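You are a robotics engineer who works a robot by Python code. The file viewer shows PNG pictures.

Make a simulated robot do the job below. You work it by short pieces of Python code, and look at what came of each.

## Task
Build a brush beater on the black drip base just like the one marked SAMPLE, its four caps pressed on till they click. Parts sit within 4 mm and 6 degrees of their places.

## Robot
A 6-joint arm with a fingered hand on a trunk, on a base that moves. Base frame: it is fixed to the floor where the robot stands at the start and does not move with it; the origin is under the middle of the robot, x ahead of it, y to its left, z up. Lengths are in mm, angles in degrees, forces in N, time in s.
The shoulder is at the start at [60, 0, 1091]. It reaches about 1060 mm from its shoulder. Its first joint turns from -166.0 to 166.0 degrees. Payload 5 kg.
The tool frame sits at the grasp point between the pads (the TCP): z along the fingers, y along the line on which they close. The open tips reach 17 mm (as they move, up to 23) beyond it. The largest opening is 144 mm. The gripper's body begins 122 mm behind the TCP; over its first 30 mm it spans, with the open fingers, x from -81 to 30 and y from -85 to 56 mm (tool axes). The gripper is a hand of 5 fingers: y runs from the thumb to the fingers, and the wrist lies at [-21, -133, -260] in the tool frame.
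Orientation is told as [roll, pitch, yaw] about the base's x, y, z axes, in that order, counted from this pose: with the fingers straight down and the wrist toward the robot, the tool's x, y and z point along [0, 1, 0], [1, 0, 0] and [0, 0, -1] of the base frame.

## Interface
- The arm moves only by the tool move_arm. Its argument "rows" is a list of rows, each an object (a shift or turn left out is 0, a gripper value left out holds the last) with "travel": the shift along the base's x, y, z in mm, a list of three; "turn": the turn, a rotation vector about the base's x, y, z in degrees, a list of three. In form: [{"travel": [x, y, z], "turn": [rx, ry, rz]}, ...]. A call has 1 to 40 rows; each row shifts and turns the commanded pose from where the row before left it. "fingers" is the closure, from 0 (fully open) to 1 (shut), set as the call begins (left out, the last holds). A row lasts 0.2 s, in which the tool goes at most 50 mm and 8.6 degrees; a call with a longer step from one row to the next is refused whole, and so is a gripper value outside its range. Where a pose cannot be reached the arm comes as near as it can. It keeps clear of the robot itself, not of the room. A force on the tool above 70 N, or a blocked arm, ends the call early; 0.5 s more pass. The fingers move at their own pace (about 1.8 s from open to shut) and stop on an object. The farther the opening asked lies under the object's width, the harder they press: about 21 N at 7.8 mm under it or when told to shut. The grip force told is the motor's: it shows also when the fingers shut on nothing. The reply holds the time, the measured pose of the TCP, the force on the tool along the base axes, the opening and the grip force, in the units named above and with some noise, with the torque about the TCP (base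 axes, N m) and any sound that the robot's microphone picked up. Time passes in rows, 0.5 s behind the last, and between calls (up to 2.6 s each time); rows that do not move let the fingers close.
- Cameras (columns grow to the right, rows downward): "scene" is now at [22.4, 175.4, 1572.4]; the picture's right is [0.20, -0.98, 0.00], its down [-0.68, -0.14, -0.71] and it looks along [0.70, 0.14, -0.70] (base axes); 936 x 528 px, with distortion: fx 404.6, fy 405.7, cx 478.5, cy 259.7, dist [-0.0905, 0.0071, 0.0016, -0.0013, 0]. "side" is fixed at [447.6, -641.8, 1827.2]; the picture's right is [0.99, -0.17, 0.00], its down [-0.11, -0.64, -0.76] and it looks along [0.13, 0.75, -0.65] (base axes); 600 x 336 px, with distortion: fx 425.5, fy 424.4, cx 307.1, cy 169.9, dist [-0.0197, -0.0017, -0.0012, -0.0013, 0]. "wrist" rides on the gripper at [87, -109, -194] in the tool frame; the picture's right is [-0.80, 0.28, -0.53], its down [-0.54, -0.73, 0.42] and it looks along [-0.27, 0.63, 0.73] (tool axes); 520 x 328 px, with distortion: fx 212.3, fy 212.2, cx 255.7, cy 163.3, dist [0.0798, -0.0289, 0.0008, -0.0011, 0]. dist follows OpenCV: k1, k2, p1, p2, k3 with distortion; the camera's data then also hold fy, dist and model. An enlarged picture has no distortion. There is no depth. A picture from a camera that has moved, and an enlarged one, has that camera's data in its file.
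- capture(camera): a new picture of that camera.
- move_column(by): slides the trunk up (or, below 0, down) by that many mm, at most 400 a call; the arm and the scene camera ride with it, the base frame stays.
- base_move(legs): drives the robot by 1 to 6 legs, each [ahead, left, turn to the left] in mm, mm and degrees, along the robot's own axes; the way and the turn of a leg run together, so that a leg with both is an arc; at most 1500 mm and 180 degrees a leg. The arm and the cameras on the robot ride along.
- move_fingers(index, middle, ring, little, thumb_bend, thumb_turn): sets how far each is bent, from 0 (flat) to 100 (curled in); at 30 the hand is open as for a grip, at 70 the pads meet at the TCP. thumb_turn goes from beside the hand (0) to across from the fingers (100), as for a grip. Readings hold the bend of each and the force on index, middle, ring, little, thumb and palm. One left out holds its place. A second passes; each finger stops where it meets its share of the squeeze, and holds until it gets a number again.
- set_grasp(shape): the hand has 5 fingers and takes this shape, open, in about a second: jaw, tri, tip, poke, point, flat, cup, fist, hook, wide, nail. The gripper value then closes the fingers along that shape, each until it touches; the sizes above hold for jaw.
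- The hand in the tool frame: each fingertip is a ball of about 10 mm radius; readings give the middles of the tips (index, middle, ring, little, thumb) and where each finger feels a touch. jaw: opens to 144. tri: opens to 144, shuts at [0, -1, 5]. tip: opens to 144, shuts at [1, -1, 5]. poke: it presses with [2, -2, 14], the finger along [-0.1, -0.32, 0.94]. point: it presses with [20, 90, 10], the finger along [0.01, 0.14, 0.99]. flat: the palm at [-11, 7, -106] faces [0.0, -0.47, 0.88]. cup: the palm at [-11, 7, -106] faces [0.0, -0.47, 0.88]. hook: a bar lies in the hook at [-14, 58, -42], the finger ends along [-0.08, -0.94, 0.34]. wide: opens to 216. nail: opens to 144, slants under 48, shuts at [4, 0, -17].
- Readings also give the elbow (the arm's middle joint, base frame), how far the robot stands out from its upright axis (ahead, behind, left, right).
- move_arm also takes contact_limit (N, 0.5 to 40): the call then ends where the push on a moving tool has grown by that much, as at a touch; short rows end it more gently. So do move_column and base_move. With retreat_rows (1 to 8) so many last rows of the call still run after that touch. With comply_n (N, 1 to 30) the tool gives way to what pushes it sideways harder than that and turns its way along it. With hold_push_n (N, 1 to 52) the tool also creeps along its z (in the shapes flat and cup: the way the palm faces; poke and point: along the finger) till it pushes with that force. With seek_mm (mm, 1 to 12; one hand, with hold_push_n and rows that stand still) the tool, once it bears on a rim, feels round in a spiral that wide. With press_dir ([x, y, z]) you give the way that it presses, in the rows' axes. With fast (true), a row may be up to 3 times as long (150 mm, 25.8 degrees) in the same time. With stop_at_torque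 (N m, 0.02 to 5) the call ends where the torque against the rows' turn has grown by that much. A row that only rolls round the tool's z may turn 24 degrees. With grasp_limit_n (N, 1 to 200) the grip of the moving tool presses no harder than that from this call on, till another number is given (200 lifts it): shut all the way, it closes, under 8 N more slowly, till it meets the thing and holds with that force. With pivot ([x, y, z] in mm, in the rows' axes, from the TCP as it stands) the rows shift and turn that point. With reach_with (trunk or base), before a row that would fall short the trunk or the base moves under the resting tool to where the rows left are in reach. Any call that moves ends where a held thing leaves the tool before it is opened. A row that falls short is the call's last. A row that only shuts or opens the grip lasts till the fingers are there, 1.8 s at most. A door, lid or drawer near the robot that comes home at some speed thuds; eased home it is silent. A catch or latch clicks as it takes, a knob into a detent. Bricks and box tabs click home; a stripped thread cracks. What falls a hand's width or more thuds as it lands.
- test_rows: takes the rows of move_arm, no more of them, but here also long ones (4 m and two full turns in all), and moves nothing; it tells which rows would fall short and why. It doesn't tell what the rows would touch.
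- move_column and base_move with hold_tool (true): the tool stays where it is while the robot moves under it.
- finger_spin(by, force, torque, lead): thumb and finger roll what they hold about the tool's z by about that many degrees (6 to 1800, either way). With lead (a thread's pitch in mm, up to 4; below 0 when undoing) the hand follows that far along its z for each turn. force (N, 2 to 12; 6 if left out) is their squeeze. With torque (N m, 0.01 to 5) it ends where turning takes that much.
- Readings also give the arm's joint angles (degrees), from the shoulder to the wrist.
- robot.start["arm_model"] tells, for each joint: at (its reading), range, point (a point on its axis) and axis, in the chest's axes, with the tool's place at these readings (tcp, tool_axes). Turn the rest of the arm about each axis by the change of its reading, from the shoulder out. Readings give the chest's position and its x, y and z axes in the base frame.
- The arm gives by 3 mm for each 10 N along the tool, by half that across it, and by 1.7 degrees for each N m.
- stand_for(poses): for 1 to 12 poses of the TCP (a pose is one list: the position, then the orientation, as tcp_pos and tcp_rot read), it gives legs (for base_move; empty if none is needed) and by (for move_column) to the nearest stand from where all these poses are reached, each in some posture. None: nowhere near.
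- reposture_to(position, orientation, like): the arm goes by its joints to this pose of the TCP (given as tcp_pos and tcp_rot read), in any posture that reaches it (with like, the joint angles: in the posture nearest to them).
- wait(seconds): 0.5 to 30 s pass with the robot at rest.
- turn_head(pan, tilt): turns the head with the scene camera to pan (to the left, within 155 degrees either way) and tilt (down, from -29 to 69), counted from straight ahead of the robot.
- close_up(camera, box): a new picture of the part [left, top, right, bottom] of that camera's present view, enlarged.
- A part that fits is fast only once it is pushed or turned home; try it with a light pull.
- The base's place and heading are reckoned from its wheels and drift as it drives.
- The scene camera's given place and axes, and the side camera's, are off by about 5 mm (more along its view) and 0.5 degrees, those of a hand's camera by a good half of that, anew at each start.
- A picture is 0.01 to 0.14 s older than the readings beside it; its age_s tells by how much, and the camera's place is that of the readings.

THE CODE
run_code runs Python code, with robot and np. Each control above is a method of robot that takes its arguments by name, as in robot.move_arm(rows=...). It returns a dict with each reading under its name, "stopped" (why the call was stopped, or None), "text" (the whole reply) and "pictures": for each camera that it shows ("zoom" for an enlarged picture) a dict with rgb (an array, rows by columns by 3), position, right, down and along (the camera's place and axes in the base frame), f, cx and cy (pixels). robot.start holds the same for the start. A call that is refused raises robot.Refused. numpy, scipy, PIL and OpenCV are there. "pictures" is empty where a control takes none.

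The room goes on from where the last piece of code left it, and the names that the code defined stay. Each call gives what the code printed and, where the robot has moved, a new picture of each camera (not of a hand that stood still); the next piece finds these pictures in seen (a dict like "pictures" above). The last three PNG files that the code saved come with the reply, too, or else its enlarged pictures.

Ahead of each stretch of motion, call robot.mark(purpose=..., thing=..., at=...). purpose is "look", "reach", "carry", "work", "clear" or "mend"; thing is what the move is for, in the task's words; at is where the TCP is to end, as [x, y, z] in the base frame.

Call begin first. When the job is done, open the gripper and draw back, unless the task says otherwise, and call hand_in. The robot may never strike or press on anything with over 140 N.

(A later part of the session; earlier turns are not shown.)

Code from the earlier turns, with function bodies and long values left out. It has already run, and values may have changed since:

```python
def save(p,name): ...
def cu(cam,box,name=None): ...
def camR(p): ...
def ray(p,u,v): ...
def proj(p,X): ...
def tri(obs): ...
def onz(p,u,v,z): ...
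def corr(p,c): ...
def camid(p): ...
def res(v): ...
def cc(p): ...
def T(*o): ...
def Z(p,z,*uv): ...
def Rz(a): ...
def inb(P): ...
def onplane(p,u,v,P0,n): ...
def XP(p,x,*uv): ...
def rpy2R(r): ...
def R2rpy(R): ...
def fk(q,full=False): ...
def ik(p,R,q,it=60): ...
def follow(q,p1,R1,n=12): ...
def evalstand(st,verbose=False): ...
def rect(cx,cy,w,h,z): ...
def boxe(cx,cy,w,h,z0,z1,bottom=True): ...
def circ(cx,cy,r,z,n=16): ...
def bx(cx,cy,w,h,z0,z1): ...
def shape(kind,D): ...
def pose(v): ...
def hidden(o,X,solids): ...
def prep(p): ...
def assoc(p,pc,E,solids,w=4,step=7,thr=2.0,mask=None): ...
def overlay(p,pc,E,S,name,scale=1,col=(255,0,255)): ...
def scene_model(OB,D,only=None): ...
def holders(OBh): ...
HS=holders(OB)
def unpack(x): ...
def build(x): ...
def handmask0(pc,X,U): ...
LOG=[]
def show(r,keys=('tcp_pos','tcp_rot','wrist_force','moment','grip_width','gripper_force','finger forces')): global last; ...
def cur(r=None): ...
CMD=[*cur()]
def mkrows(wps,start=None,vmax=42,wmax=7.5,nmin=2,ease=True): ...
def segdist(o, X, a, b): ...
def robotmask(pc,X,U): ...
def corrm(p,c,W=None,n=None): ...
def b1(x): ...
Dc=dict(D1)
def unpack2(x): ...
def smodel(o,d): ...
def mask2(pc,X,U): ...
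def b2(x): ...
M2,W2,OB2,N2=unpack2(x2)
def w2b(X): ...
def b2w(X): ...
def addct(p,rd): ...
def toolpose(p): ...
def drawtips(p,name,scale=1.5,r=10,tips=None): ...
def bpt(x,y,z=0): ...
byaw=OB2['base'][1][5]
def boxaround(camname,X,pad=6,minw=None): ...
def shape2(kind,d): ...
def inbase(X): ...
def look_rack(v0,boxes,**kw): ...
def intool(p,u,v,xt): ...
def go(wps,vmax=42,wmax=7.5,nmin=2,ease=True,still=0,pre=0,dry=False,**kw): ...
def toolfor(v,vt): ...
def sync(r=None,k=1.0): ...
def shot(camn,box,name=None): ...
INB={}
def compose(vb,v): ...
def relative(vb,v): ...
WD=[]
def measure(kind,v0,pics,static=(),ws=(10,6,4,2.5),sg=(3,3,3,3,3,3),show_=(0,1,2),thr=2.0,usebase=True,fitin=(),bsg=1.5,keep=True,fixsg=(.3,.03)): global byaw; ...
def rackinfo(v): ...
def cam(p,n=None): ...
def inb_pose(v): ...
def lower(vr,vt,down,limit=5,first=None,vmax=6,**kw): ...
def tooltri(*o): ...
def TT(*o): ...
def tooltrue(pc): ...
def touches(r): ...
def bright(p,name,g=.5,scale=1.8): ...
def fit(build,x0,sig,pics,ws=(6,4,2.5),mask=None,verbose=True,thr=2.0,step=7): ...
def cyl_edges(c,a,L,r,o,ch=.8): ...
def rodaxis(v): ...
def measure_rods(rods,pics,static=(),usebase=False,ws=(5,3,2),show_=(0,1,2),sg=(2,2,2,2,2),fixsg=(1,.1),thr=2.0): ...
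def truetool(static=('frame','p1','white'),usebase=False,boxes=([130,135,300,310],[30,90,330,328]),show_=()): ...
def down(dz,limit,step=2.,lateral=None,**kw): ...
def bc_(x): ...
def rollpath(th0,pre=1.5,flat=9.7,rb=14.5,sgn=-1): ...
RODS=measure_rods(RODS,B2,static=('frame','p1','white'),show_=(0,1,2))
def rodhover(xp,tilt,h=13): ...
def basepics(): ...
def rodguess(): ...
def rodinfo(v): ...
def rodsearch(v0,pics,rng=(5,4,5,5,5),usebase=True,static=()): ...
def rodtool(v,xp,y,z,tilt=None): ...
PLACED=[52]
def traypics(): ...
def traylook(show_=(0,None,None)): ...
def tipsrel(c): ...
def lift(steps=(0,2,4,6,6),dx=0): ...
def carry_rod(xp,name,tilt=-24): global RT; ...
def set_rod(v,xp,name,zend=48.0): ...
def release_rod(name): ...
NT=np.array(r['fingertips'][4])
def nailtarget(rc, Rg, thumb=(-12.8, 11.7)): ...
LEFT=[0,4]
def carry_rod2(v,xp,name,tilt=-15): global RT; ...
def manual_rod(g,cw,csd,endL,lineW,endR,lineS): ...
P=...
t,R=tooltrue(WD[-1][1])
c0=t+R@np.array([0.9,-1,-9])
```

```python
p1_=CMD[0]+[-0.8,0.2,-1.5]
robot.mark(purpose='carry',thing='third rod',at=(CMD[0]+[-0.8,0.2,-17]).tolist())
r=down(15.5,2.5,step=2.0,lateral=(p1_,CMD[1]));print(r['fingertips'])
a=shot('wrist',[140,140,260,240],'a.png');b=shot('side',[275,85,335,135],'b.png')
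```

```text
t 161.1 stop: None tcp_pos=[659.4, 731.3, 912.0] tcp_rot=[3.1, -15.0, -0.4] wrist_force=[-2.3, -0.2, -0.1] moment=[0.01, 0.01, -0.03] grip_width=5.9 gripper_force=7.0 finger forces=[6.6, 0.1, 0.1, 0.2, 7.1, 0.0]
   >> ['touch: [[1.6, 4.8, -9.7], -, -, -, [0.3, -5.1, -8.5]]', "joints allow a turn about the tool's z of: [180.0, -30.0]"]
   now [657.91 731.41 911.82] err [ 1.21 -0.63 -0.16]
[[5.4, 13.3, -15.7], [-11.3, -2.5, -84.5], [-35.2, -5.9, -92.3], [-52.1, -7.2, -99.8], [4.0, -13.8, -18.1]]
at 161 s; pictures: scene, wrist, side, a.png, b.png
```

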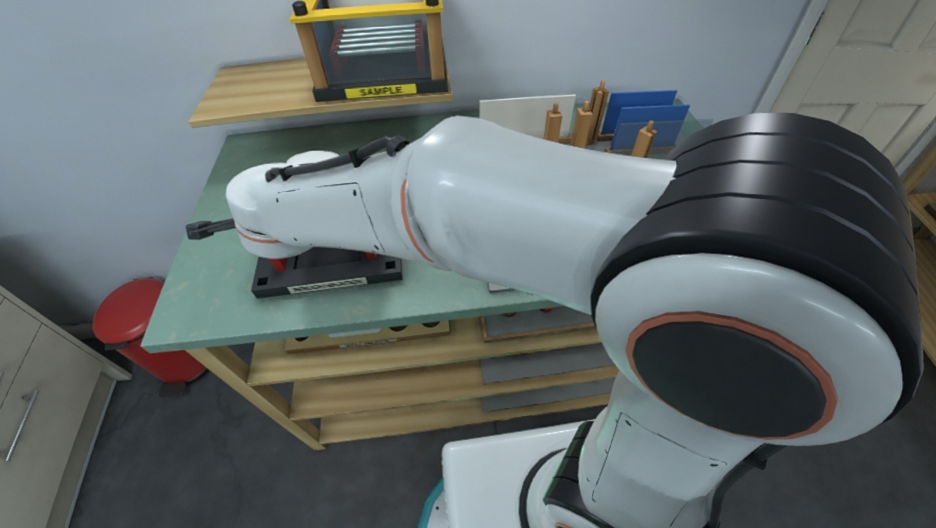

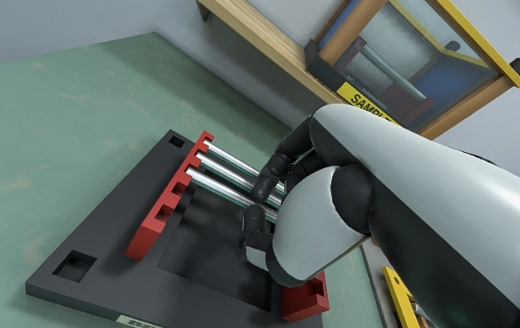

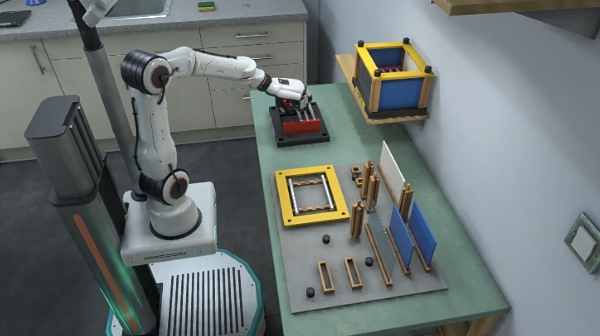

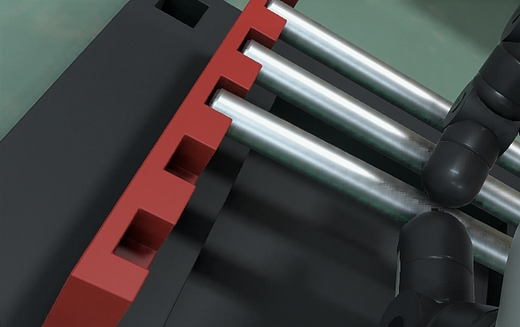

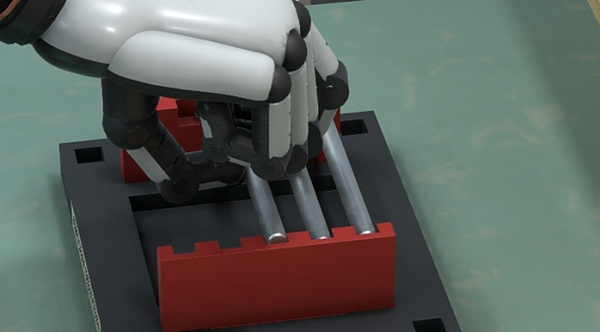

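```python
print(NT, RODS, LEFT)
for r in LOG[-14:]:
    if 'fingertips' in r: print(r['time_s'],r['shape'],r['tcp_pos'],r['tcp_rot'],r['grip_width'],r['bend'],r['fingertips'][0],r['fingertips'][4],[l for l in r['text'].split('\n') if l.startswith('touch')],r['wrist_force'])
p=shot('side',[275,160,355,225],'a.png')
p=shot('side',[283,170,323,215],'b.png')
print([ (np.round(a,1),np.round(s,1)) for a,Ra,s in HS])
```

```text
[  3.1 -16.4 -18.6] [[570.04 322.96 871.26  -0.11  -0.19]
 [597.11 323.86 871.27  -0.11  -0.19]
 [608.76 321.43 876.16  -0.07  -0.07]
 [652.46 322.49 871.14  -0.45  -0.46]
 [680.7  322.77 871.29  -0.22  -0.3 ]] [0, 4]
134.2 tip [678.1, 733.8, 931.4] [1.0, -24.0, 0.0] 10.7 [65.0, 97.0, 98.0, 99.0, 66.0, 100.0] [0.6, 16.1, 5.8] [0.0, -16.6, 4.1] [] [-0.9, 0.2, 0.3]
137.5 tip [609.6, 320.5, 901.0] [0.0, 15.0, -0.3] 10.7 [65.0, 93.0, 95.0, 96.0, 66.0, 100.0] [0.6, 16.1, 5.8] [0.0, -16.6, 4.1] [] [-0.2, 0.6, -0.1]
139.9 tip [609.9, 321.8, 881.2] [-0.4, 17.4, -0.4] 14.0 [67.0, 93.0, 95.0, 96.0, 66.0, 100.0] [0.4, 14.4, 4.8] [0.1, -18.0, 3.4] ['touch: [-, -, -, -, [0.8, -10.8, 9.9]]'] [0.3, 0.5, -0.2]
141.8 tip [610.1, 322.1, 881.5] [-0.4, 17.4, -0.4] 3.4 [69.0, 100.0, 100.0, 100.0, 67.0, 100.0] [1.9, 9.4, 5.7] [0.0, -16.5, 4.1] ['touch: [[2.6, 2.5, 8.0], -, -, -, [-0.7, -7.4, 8.1]]'] [0.5, -0.8, 3.2]
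143.3 tip [607.3, 322.3, 891.8] [-0.4, 17.4, -0.4] 0.0 [69.0, 93.0, 95.0, 96.0, 70.0, 100.0] [1.7, 7.7, 5.8] [-0.1, -10.7, 3.5] [] [0.4, -0.3, 0.9]
144.2 tip [608.0, 323.6, 914.9] [-0.1, 13.2, -0.4] 27.4 [62.0, 93.0, 95.0, 96.0, 62.0, 100.0] [0.1, 22.9, 5.7] [-0.3, -24.9, 3.9] [] [0.6, 0.0, -0.5]
145.1 nail [608.2, 323.4, 915.4] [-0.2, 12.7, -0.4] 143.1 [30.0, 93.0, 95.0, 96.0, 30.0, 97.0] [-0.1, 80.6, 3.5] [0.0, -82.0, 3.3] [] [-0.5, 0.1, 0.6]
148.2 nail [608.2, 323.4, 915.4] [-0.2, 12.7, -0.4] 9.7 [73.0, 93.0, 95.0, 96.0, 53.0, 100.0] [3.4, 14.8, -15.2] [3.1, -16.4, -18.6] [] [-0.1, -0.1, 0.6]
149.8 nail [601.8, 321.5, 877.1] [-0.2, 12.7, -0.4] 10.1 [73.0, 93.0, 95.0, 96.0, 53.0, 100.0] [3.7, 15.0, -16.0] [3.1, -16.4, -18.6] [] [-0.1, -1.0, 0.5]
151.9 nail [601.1, 320.5, 862.7] [-0.2, 12.8, -0.4] 10.2 [73.0, 93.0, 95.0, 96.0, 53.0, 100.0] [3.7, 15.0, -16.0] [3.1, -16.4, -18.6] ['touch: [-, -, -, -, [1.8, -22.4, -10.5]]'] [0.2, -0.2, 2.4]
153.2 nail [600.6, 320.1, 862.9] [-0.2, 12.7, -0.4] 5.8 [74.0, 98.0, 100.0, 100.0, 54.0, 100.0] [5.4, 13.3, -15.7] [3.0, -14.4, -18.1] ['touch: [[0.4, 5.3, -10.2], -, -, -, [-1.2, -6.7, -9.1]]'] [0.5, 0.3, 0.4]
154.7 nail [601.0, 321.8, 879.9] [-0.2, 12.7, -0.4] 5.4 [74.0, 100.0, 100.0, 100.0, 54.0, 100.0] [5.4, 13.3, -15.7] [3.0, -14.4, -18.1] ['touch: [[0.6, 4.6, -8.2], -, -, -, [-0.9, -5.5, -9.4]]'] [-0.6, 0.0, -0.9]
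158.8 nail [658.4, 731.2, 929.1] [3.0, -14.9, -0.3] 5.6 [74.0, 100.0, 100.0, 100.0, 54.0, 100.0] [5.4, 13.3, -15.7] [3.0, -14.4, -18.1] ['touch: [[0.6, 5.0, -8.7], -, -, -, [1.7, -5.6, -9.2]]'] [-0.3, -1.0, -0.2]
161.1 nail [659.4, 731.3, 912.0] [3.1, -15.0, -0.4] 5.9 [74.0, 100.0, 100.0, 100.0, 54.0, 100.0] [5.4, 13.3, -15.7] [4.0, -13.8, -18.1] ['touch: [[1.6, 4.8, -9.7], -, -, -, [0.3, -5.1, -8.5]]'] [-2.3, -0.2, -0.1]
[(array([799.3, 293. ,   0. ]), array([[[-14., -14., 857.],
        [ 14.,  14., 873.]]])), (array([799.5, 233.3,   0. ]), array([[[-14., -14., 857.],
        [ 14.,  14., 873.]]])), (array([610.3,   8.3,   0. ]), array([[[-12., -46., 857.],
        [ 12.,  46., 872.]]])), (array([686. ,   8.3,   0. ]), array([[[-12., -46., 857.],
        [ 12.,  46., 872.]]])), (array([888.9, 323.4,   0. ]), array([[[  -7.5, -107.5,  857. ],
        [   7.5,  107.5,  873. ]]])), (array([774.3,  63.5,   0. ]), array([[[  -7.5, -107.5,  857. ],
        [   7.5,  107.5,  873. ]]])), (array([830.5,  63.5,   0. ]), array([[[ -7.5, -82.5, 857. ],
        [  7.5,  82.5, 873. ]]])), (array([890.2,  63.5,   0. ]), array([[[ -7.5, -82.5, 857. ],
        [  7.5,  82.5, 873. ]]]))]
at 161 s; pictures: a.png, b.png
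```

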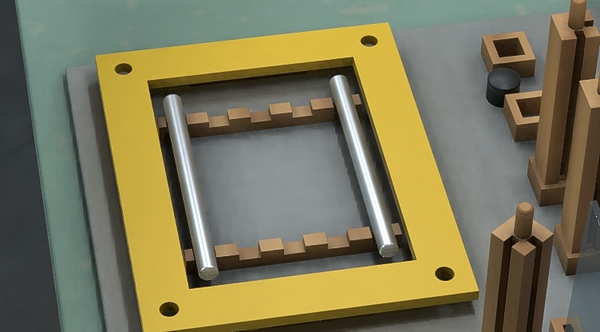

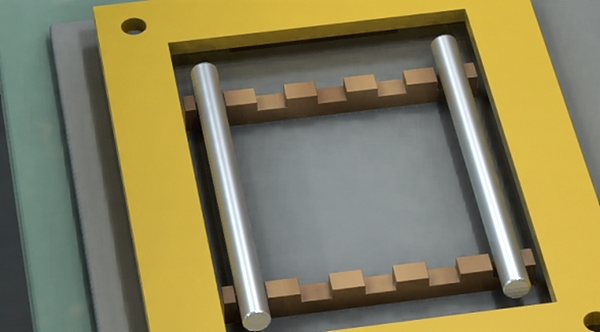

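```python
pw_=shot('wrist',[205,145,285,215]);ps_=shot('side',[283,92,323,120])
bright(pw_,'a.png',.55,1.8);bright(ps_,'b.png',.55,1.56)
print(pw_['rgb'].shape,ps_['rgb'].shape)
```

```text
(327, 520, 3) (332, 600, 3)
at 161 s; pictures: a.png, b.png
```

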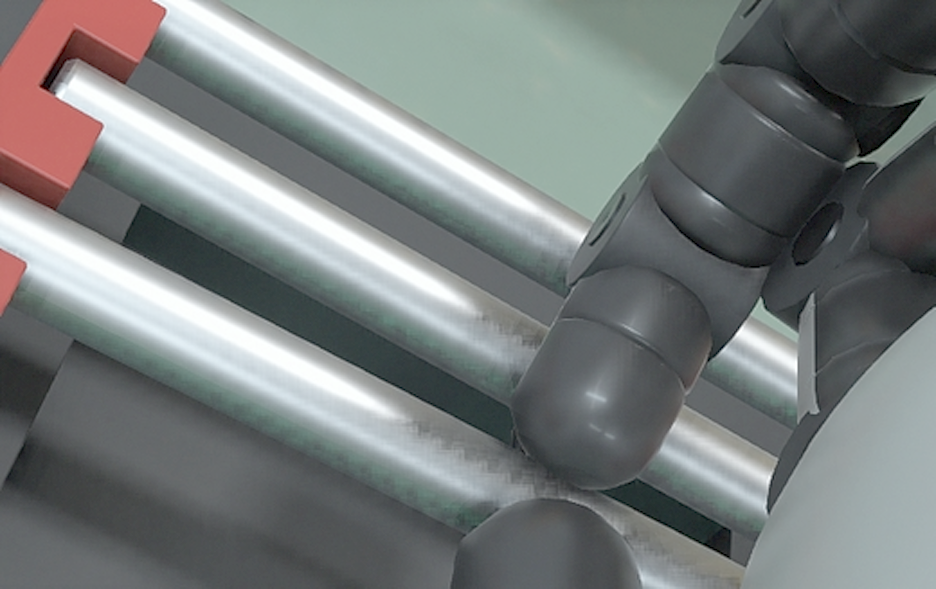

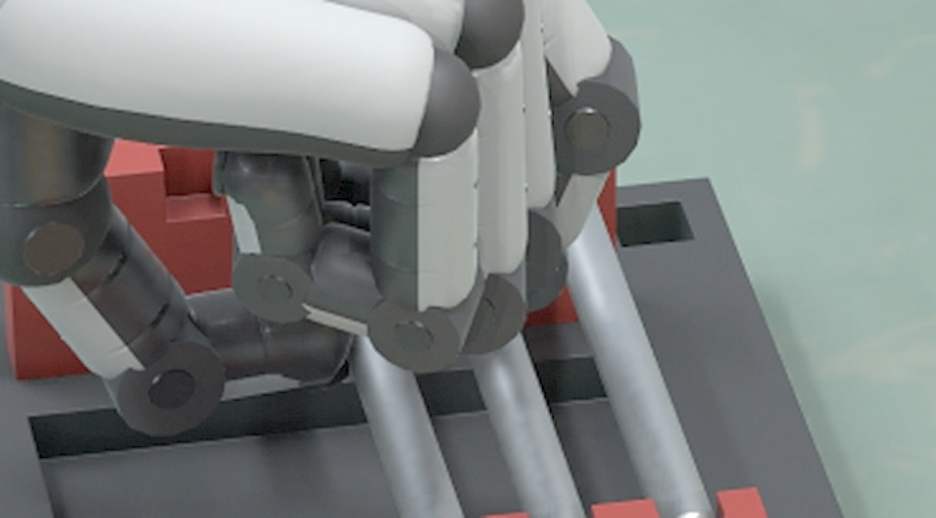

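```python
t,R=toolpose(pw_)
def ontoolx(p,u,v,x):
    o,d=ray(p,u,v);o=(o-t)@R;d=d@R;return o+d*(x-o[0])/d[0]
print('tip',[ontoolx(pw_,598/1.8,403/1.8,x) for x in(3,5.4,8)])
print('DIP pin',[ontoolx(pw_,608/1.8,218/1.8,x) for x in(12,14,16,18,20)])
print('PIP pin',[ontoolx(pw_,748/1.8,5/1.8,x) for x in(18,21,24,27)])
c=cam(ps_);t,R=b2w(t),R
print('PIP pin side',[ontoolx(c,587/1.56,125/1.56,x) for x in(0,4,8)])
print('thumb IP',[ontoolx(c,172/1.56,388/1.56,x) for x in(-12,-9,-6)])
print('little PIP',[ontoolx(c,413/1.56,338/1.56,x) for x in(-72,-68,-64)])
print('ring PIP',[ontoolx(c,483/1.56,312/1.56,x) for x in(-50,-46,-42)])
print('mid PIP',[ontoolx(c,520/1.56,275/1.56,x) for x in(-26,-22,-18)])
```

```text
tip [array([  3.  ,  15.14, -12.13]), array([  5.4 ,  11.59, -17.31]), array([  8.  ,   7.75, -22.93])]
DIP pin [array([ 12.  ,  38.87, -15.89]), array([ 14.  ,  34.92, -20.63]), array([ 16.  ,  30.98, -25.37]), array([ 18.  ,  27.03, -30.1 ]), array([ 20.  ,  23.09, -34.84])]
PIP pin [array([ 18.  ,  52.4 , -49.59]), array([ 21.  ,  45.38, -55.85]), array([ 24.  ,  38.35, -62.11]), array([ 27.  ,  31.33, -68.36])]
PIP pin side [array([  0.  ,  56.84, -49.2 ]), array([  4.  ,  56.88, -46.3 ]), array([  8.  ,  56.93, -43.4 ])]
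thumb IP [array([-12.  , -41.12, -27.04]), array([ -9.  , -41.31, -24.79]), array([ -6.  , -41.5 , -22.54])]
little PIP [array([-72.  ,  10.9 , -65.52]), array([-68. ,  10.8, -62.5]), array([-64.  ,  10.7 , -59.48])]
ring PIP [array([-50.  ,  25.33, -49.73]), array([-46.  ,  25.28, -46.71]), array([-42.  ,  25.23, -43.7 ])]
mid PIP [array([-26.  ,  34.53, -37.67]), array([-22.  ,  34.51, -34.67]), array([-18.  ,  34.48, -31.68])]
at 161 s; pictures: none, as the robot has not moved
```

```python
robot.mark(purpose='clear',thing='third rod',at=(CMD[0]+[-12,0,45]).tolist())
r=show(robot.move_arm(rows=[dict(travel=[0,0,0])],fingers=0.91));print(r['fingertips'])
PLACED.append(0)
RN=np.array([0.3,-0.3,-8.3])   # rod centre in the tool frame for a nail pinch
def nailpose(rc,tilt,back=0,yaw=-0.2):
    Rg=rpy2R([0,tilt,yaw]);return w2b(rc)-Rg@(RN+[0,0,back]),Rg
tg,Rg=nailpose(RODS[0][:3],25.5,16)
p0=CMD[0].copy()
robot.mark(purpose='reach',thing='fourth rod',at=tg.tolist())
wp=[(p0+[-4,0,16],None),(p0+[-14,-25,52],[2,-10,0]),([620,500,965],[0,10,0]),(tg+[12,15,30],[0,24,-.2]),(tg,Rg)]
r=go(wp,vmax=40,still=1);print(r['fingertips'],r['joint angles'])
t,R=traylook(show_=(0,2,None));print('rod in tool',(RODS[0][:3]-t)@R,R2rpy(R))
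p=shot('side',[265,80,345,148],'c.png')
```

```text
t 162.4 stop: None tcp_pos=[659.8, 731.1, 912.0] tcp_rot=[3.0, -14.9, -0.5] wrist_force=[-0.6, -0.6, 0.0] moment=[0.0, 0.01, 0.0] grip_width=12.9 gripper_force=0.1 finger forces=[0.0, 0.0, 0.0, 0.0, 0.0, 0.0]
   >> ['mean force: [-0.3, -0.1, -0.02]', "joints allow a turn about the tool's z of: [180.0, -30.0]"]
[[3.8, 16.9, -16.5], [-12.0, -4.5, -72.5], [-34.8, -12.0, -81.9], [-51.8, -12.7, -89.6], [2.6, -17.1, -18.2]]
t 166.4 stop: None tcp_pos=[579.8, 322.5, 879.6] tcp_rot=[0.1, 25.7, -0.2] wrist_force=[-0.3, 0.6, 0.8] moment=[0.0, -0.07, -0.02] grip_width=13.5 gripper_force=0.1 finger forces=[0.0, 0.0, 0.0, 0.0, 0.0, 0.0]
   >> ["joints allow a turn about the tool's z of: [140.0, -100.0]"]
   cmd [578.72 322.17 878.17] [ 0.  25.5 -0.2] err [ 0.97 -0.32  1.42] [0.11 0.21 0.03] rows 15
[[3.8, 16.9, -16.5], [-12.3, -4.7, -67.1], [-34.9, -10.1, -78.6], [-52.5, -12.3, -88.2], [2.8, -18.0, -17.2]] [12.1, -5.9, 0.0, 119.1, -14.9, 65.4, -30.8]
n [149, 703, 422, 167] med [0.06, 0.06, 0.1, 0.08]
[[569.92 322.94 871.23  -0.13  -0.17]
 [680.7  322.8  871.29  -0.21  -0.29]] 
sd [0.18 0.22 0.21 0.22 0.19] {'scene': array([-0.24, -0.03,  0.22, -0.03,  0.05,  0.02]), 'side': array([ 0.15,  0.38, -0.19, -0.01,  0.  ,  0.03]), 'wrist': array([ 0.24, -0.2 , -0.74, -0.05, -0.01, -0.04])}
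rod in tool [ 0.17 -1.    8.92] [ 0.08 25.71 -0.11]
at 166 s; pictures: scene, wrist, side, a.png, b.png, c.png
```

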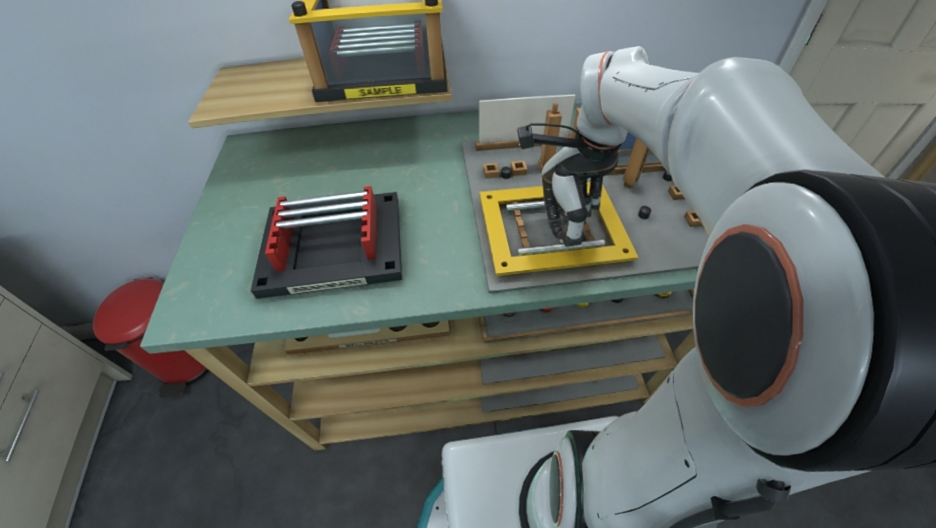

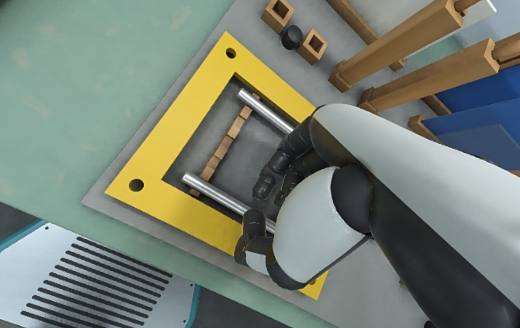

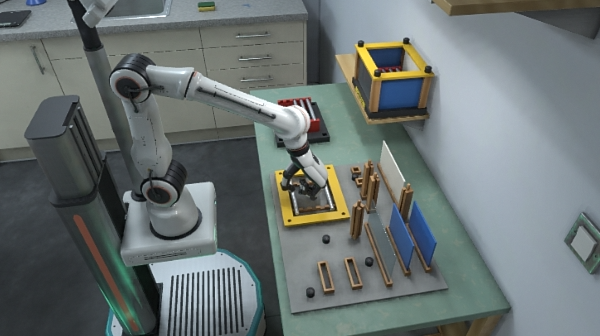

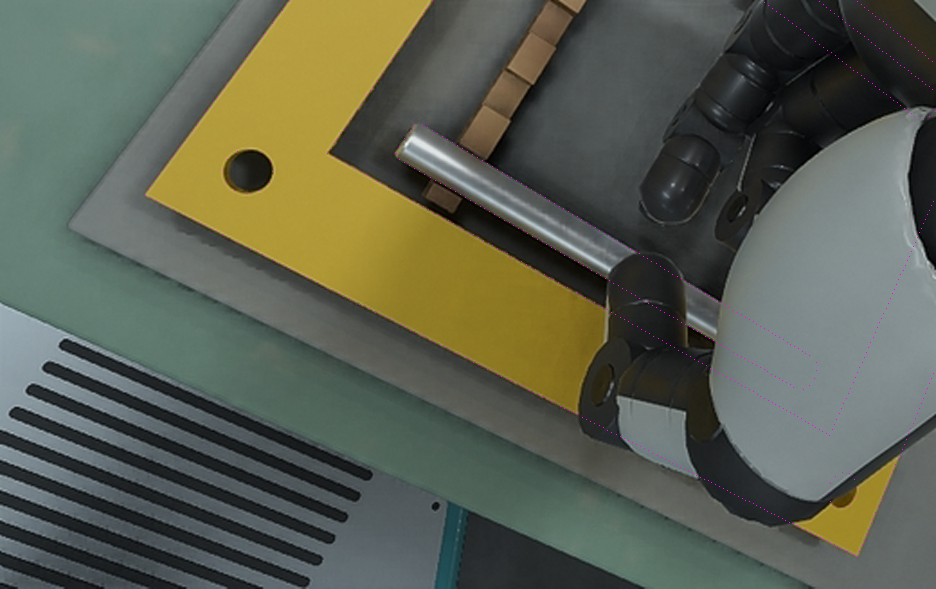

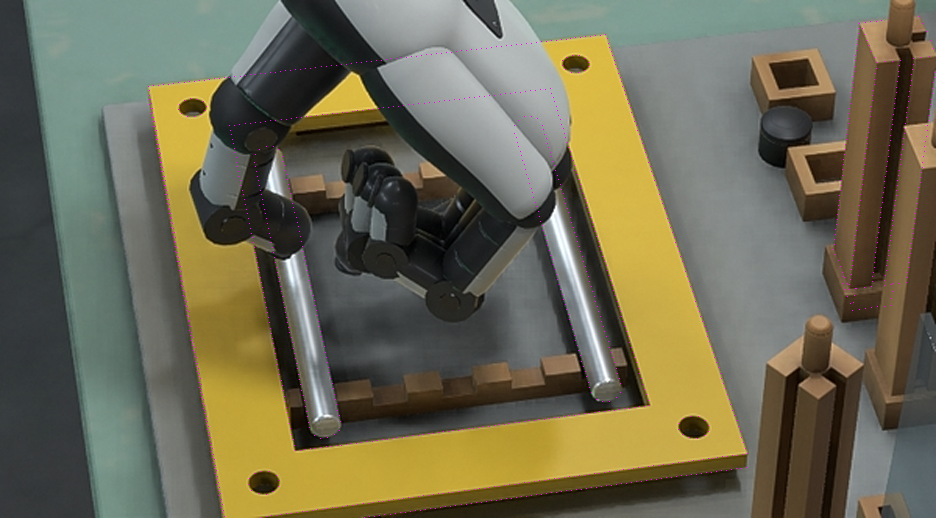

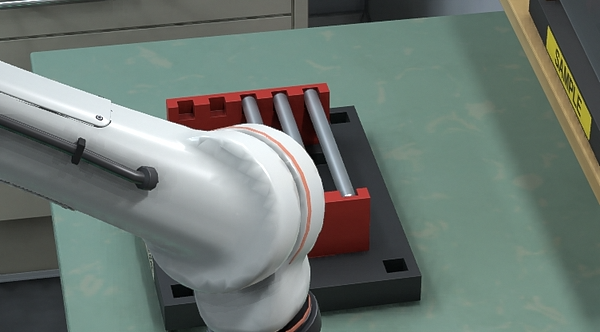

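```python
tg,Rg=nailpose(RODS[0][:3],25.5,0);t8,_=nailpose(RODS[0][:3],25.5,8)
robot.mark(purpose='reach',thing='fourth rod',at=tg.tolist())
r=go([(t8,Rg),(tg,Rg)],vmax=3.0,wmax=2,ease=False,contact_limit=2.0);print(r['fingertips'])
t,R=traylook(show_=(0,2,None));print('rod in tool',(RODS[0][:3]-t)@R,R2rpy(R))
for i in(0,4): print(t+R@np.array(r['fingertips'][i]))
```

```text
t 168.3 stop: stopped in row 6: the force on the tool changed by as much as was asked; the commanded pose now lies on the row's line, as far along as the tool got tcp_pos=[573.2, 321.8, 865.9] tcp_rot=[0.0, 25.3, -0.2] wrist_force=[-0.1, 0.1, -0.3] moment=[-0.02, -0.03, 0.01] grip_width=13.5 gripper_force=0.1 finger forces=[0.1, 0.0, 0.1, 0.0, 0.0, 0.1]
   >> ["joints allow a turn about the tool's z of: [150.0, -110.0]", "stopped in row 6: the force on the tool changed by as much as was asked; the commanded pose now lies on the row's line, as far along as the tool got"]
   now [573.2  321.9  865.84] [-0.01 25.32 -0.2 ]
[[3.8, 16.9, -16.5], [-12.3, -4.7, -67.1], [-34.9, -10.1, -78.6], [-52.5, -12.3, -88.2], [2.8, -18.0, -17.2]]
n [148, 637, 426, 160] med [0.09, 0.07, 0.1, 0.09]
[[569.92 322.86 870.72  -0.62  -0.13]
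 [680.68 322.81 871.32  -0.18  -0.27]] 
sd [0.19 0.22 0.22 0.23 0.2 ] {'scene': array([-0.19,  0.01,  0.29, -0.03,  0.06,  0.02]), 'side': array([ 0.28,  0.35, -0.16, -0.01,  0.01,  0.04]), 'wrist': array([-0.81, -0.32, -0.61, -0.03, -0.07,  0.06])}
rod in tool [-0.7  -0.33 -6.  ] [-0.05 25.27 -0.16]
[589.99 327.31 872.86]
[558.73 326.4  888.39]
at 168 s; pictures: scene, wrist, side, a.png, b.png
```

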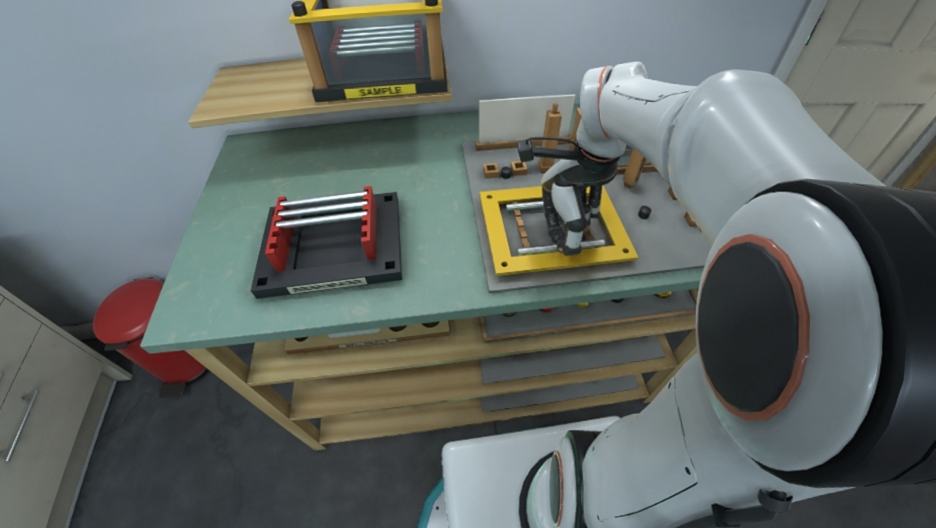

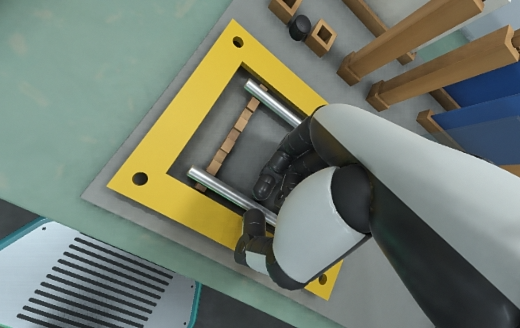

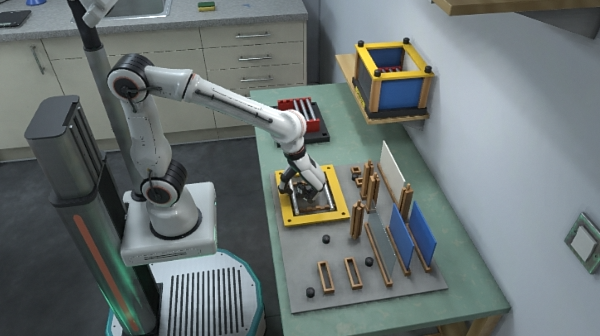

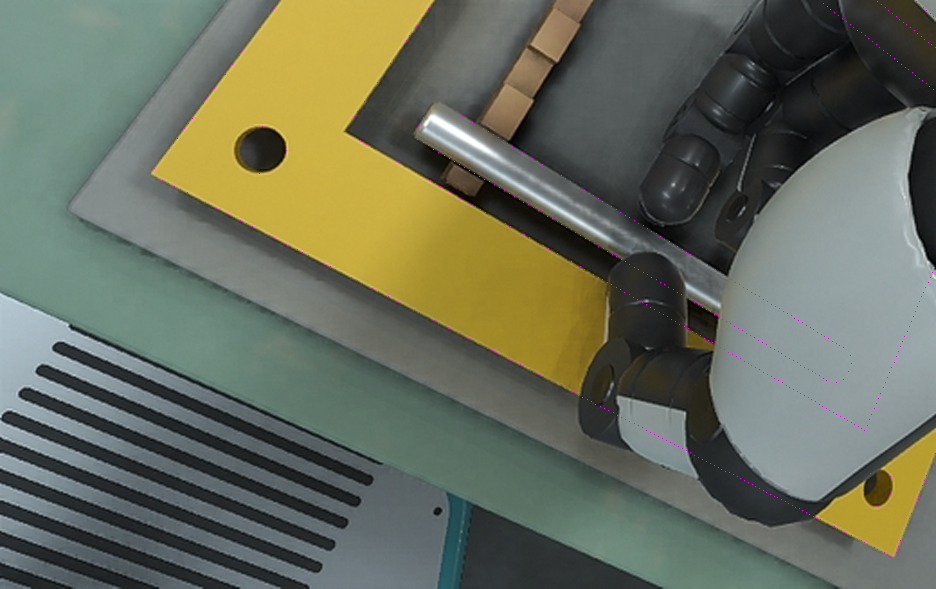

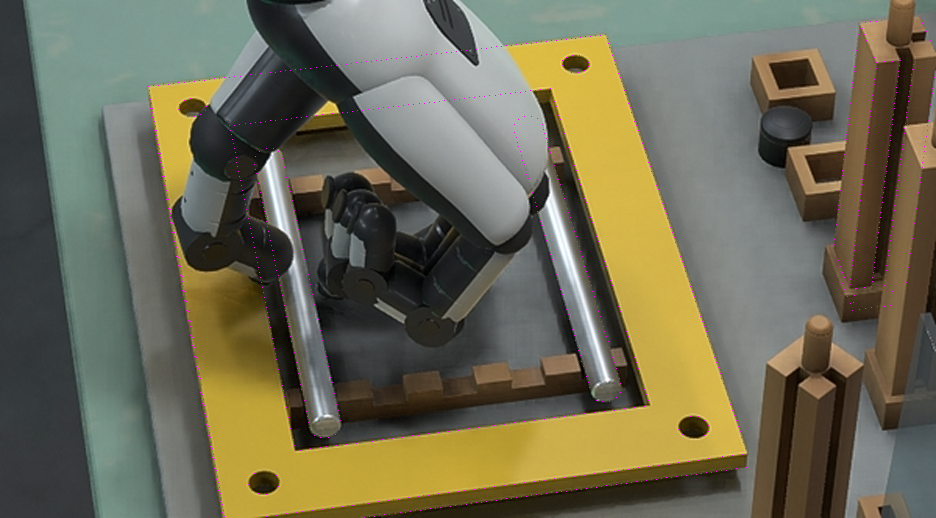

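```python
RODS[0][2]=871.25;RODS[0][3]=-.1
RN=np.array([-0.1,-0.3,-8.6])
tg,Rg=nailpose(RODS[0][:3],25.3,0);print(tg-CMD[0])
r=go([(tg,Rg)],vmax=1.2,wmax=2,ease=False,fingers=0.935);print(r['fingertips'])
t,R=traylook(show_=(0,None,None));print('rod in tool',(np.r_[RODS[0][:2],871.25]-t)@R,R2rpy(R))
for i in(0,4): print(t+R@np.array(r['fingertips'][i]))
```

```text
[-1.14 -0.59 -1.8 ]
t 169.2 stop: None tcp_pos=[572.5, 321.2, 862.8] tcp_rot=[0.0, 25.3, -0.2] wrist_force=[0.9, 0.6, 3.1] moment=[0.03, 0.03, 0.01] grip_width=10.2 gripper_force=0.1 finger forces=[2.7, 0.1, 0.1, 0.1, 5.5, 0.0]
   >> ['touch: [[-1.2, 5.8, -8.2], -, -, -, [1.6, -10.5, -7.4]]', "joints allow a turn about the tool's z of: [150.0, -110.0]"]
   cmd [571.61 322.49 863.44] [-0.  25.3 -0.2] err [ 1.04 -1.87  0.55] [ 0.02  0.01 -0.02] rows 2
[[5.0, 14.4, -17.0], [-12.0, -6.0, -71.4], [-34.3, -10.4, -81.5], [-50.8, -11.4, -90.1], [4.3, -14.1, -19.2]]
n [144, 638, 418, 157] med [0.09, 0.07, 0.1, 0.06]
[[569.99 322.86 870.67  -0.64  -0.11]
 [680.64 322.82 871.32  -0.18  -0.25]] 
sd [0.2  0.22 0.23 0.23 0.2 ] {'scene': array([ 0.19,  0.05,  0.55, -0.03,  0.09,  0.02]), 'side': array([ 0.27,  0.35, -0.18, -0.01,  0.01,  0.04]), 'wrist': array([-1.14,  0.28, -1.26, -0.04, -0.  ,  0.06])}
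rod in tool [ 0.73 -0.15 -8.07] [-0.   25.32 -0.18]
[586.97 327.07 873.1 ]
[562.14 326.45 887.28]
at 169 s; pictures: scene, wrist, side, a.png
```

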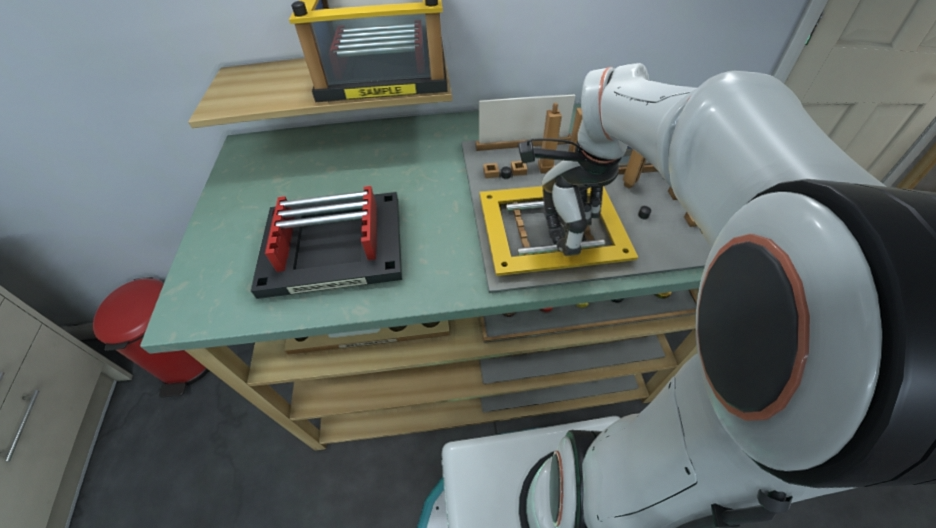

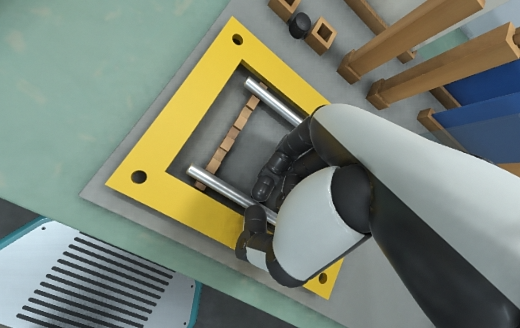

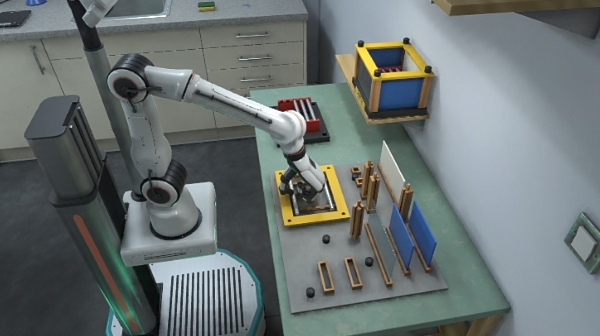

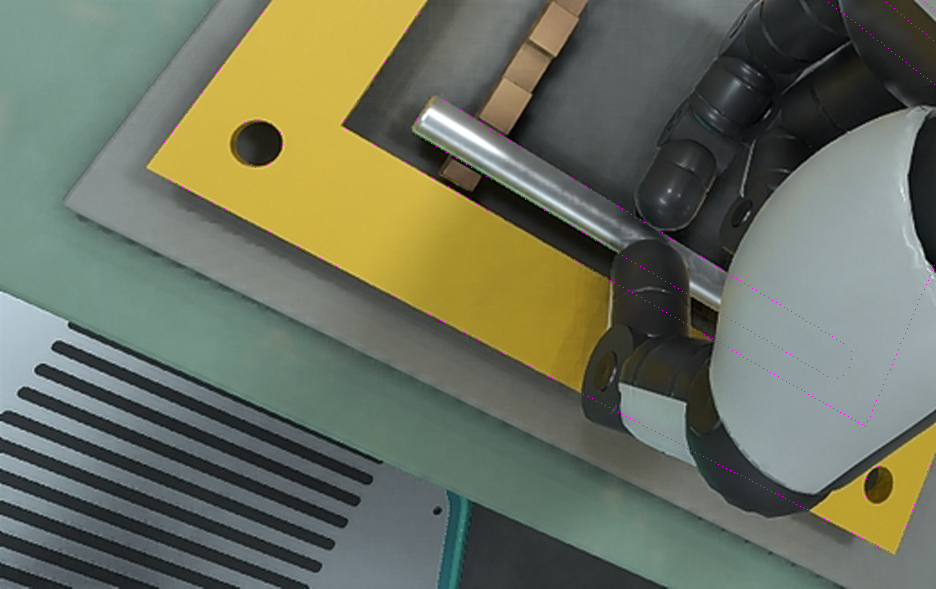

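```python
robot.mark(purpose='reach',thing='fourth rod',at=CMD[0].tolist())
r=show(robot.move_arm(rows=[dict(travel=[0,0,0])],fingers=1,grasp_limit_n=7));print(r['fingertips'])
robot.mark(purpose='carry',thing='fourth rod',at=(CMD[0]+[0,0,18]).tolist())
if r['grip_width']>4: r=lift()
p=shot('wrist',[130,135,300,310],'a.png');p=shot('side',[275,160,355,225],'b.png')
```

```text
t 170.3 stop: None tcp_pos=[572.5, 320.9, 862.8] tcp_rot=[-0.1, 25.3, -0.2] wrist_force=[1.6, -0.1, 3.1] moment=[-0.01, 0.03, 0.0] grip_width=7.5 gripper_force=7.3 finger forces=[4.6, 0.0, 0.0, 0.1, 7.5, 0.0]
   >> ['mean force: [0.62, -0.02, 2.98]', 'touch: [[-1.1, 6.5, -8.1], -, -, -, [-0.1, -8.6, -7.3]]', "joints allow a turn about the tool's z of: [150.0, -110.0]"]
[[5.3, 14.2, -16.9], [-12.0, -4.3, -78.6], [-34.8, -8.5, -90.1], [-51.8, -9.1, -97.5], [3.0, -13.8, -17.5]]
t 171.7 stop: None tcp_pos=[572.0, 319.7, 881.1] tcp_rot=[0.0, 25.1, -0.1] wrist_force=[0.0, -0.5, -0.6] moment=[0.02, 0.01, 0.01] grip_width=5.6 gripper_force=6.7 finger forces=[5.3, 0.1, 0.0, 0.0, 5.1, 0.1]
   >> ['touch: [[-0.3, 6.5, -7.5], -, -, -, [-1.7, -6.5, -6.3]]', "joints allow a turn about the tool's z of: [140.0, -100.0]"]
[[4.8, 13.0, -16.2], [-12.3, -2.1, -83.8], [-35.2, -6.0, -93.1], [-52.9, -8.0, -99.9], [3.0, -13.8, -17.5]]
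at 172 s; pictures: scene, wrist, side, a.png, b.png
```

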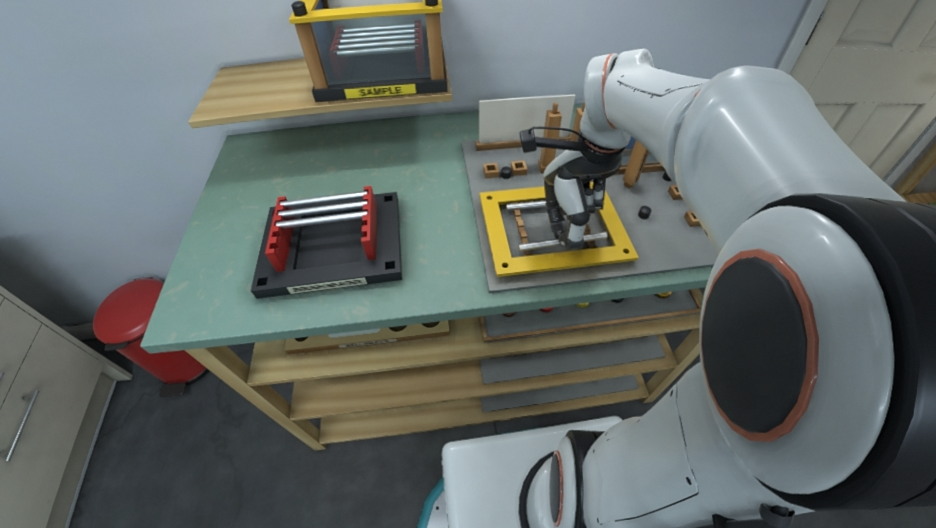

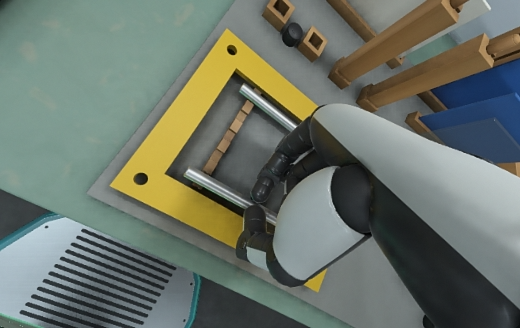

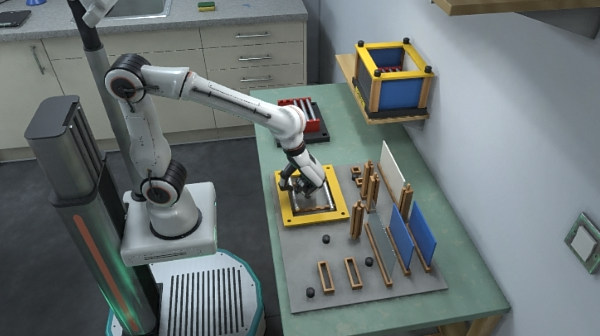

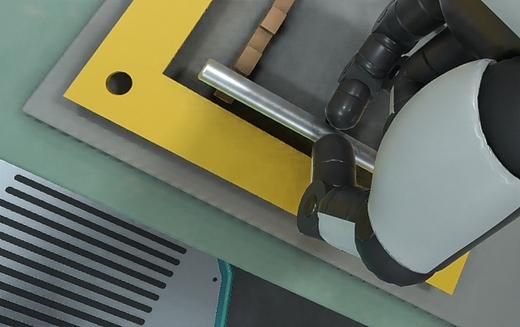

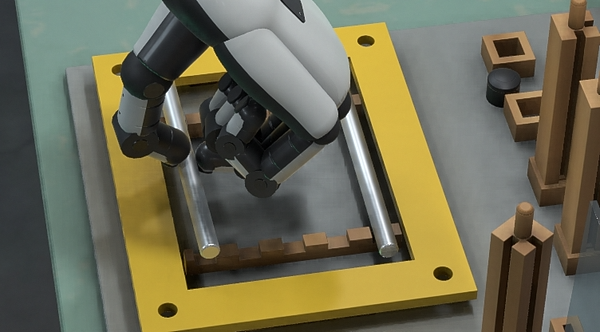

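```python
P=traypics()
vf=measure('frame',OB2['frame'][1],P,static=('p1','p2','white','p4'),usebase=False,sg=(3,3,.5,.3,.3,1),show_=(None,None,2),fixsg=(1,.1))
OB2['frame']=('frame',list(vf))
t,R=tooltrue(WD[-1][1]);g=np.r_[t+R@np.array([0,0,-7.5]),-3,0];print(g)
v=measure_rods([rodsearch(g,P,rng=(2,3,2,7,5),usebase=False,static=('frame','p1','white'))],P,static=('frame','p1','white'),ws=(3,2.5,2),sg=(1,1,1,1,1),show_=(0,1,None))[0]
t,R=tooltrue(WD[-1][1]);print('rod in tool',(v[:3]-t)@R,rodaxis(v)@R)
```

```text
n [104, 551, 484, 111] med [0.09, 0.05, 0.1, 0.07]
pose [623.34 322.58 877.32   0.01  -0.04   0.16] sd [0.17 0.46 0.38 0.07 0.06 0.05] base moved [-0. -0. -0.]
{'scene': array([-0.45, -0.05,  0.14, -0.01,  0.02, -0.  ]), 'side': array([ 0.33,  0.31, -0.32, -0.01, -0.01,  0.05]), 'wrist': array([-0.26,  0.23, -0.  , -0.06, -0.  ,  0.05])}
[569.47 321.66 888.19  -3.     0.  ]
search [568.71 322.75 888.27  -1.38   1.69] -134.3 161
n [136, 637, 401, 137] med [0.07, 0.06, 0.09, 0.07]
[[568.68 322.88 888.4   -1.37   1.66]] 
sd [0.1  0.13 0.14 0.14 0.1 ] {'scene': array([-0.44, -0.06,  0.17, -0.01,  0.02, -0.  ]), 'side': array([ 0.02,  0.36, -0.39, -0.01, -0.01,  0.04]), 'wrist': array([-0.26,  0.31, -0.05, -0.07, -0.01,  0.05])}
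rod in tool [ 1.2  -0.83 -7.36] [ 1.   -0.02  0.03]
at 172 s; pictures: c.png, a.png, b.png
```

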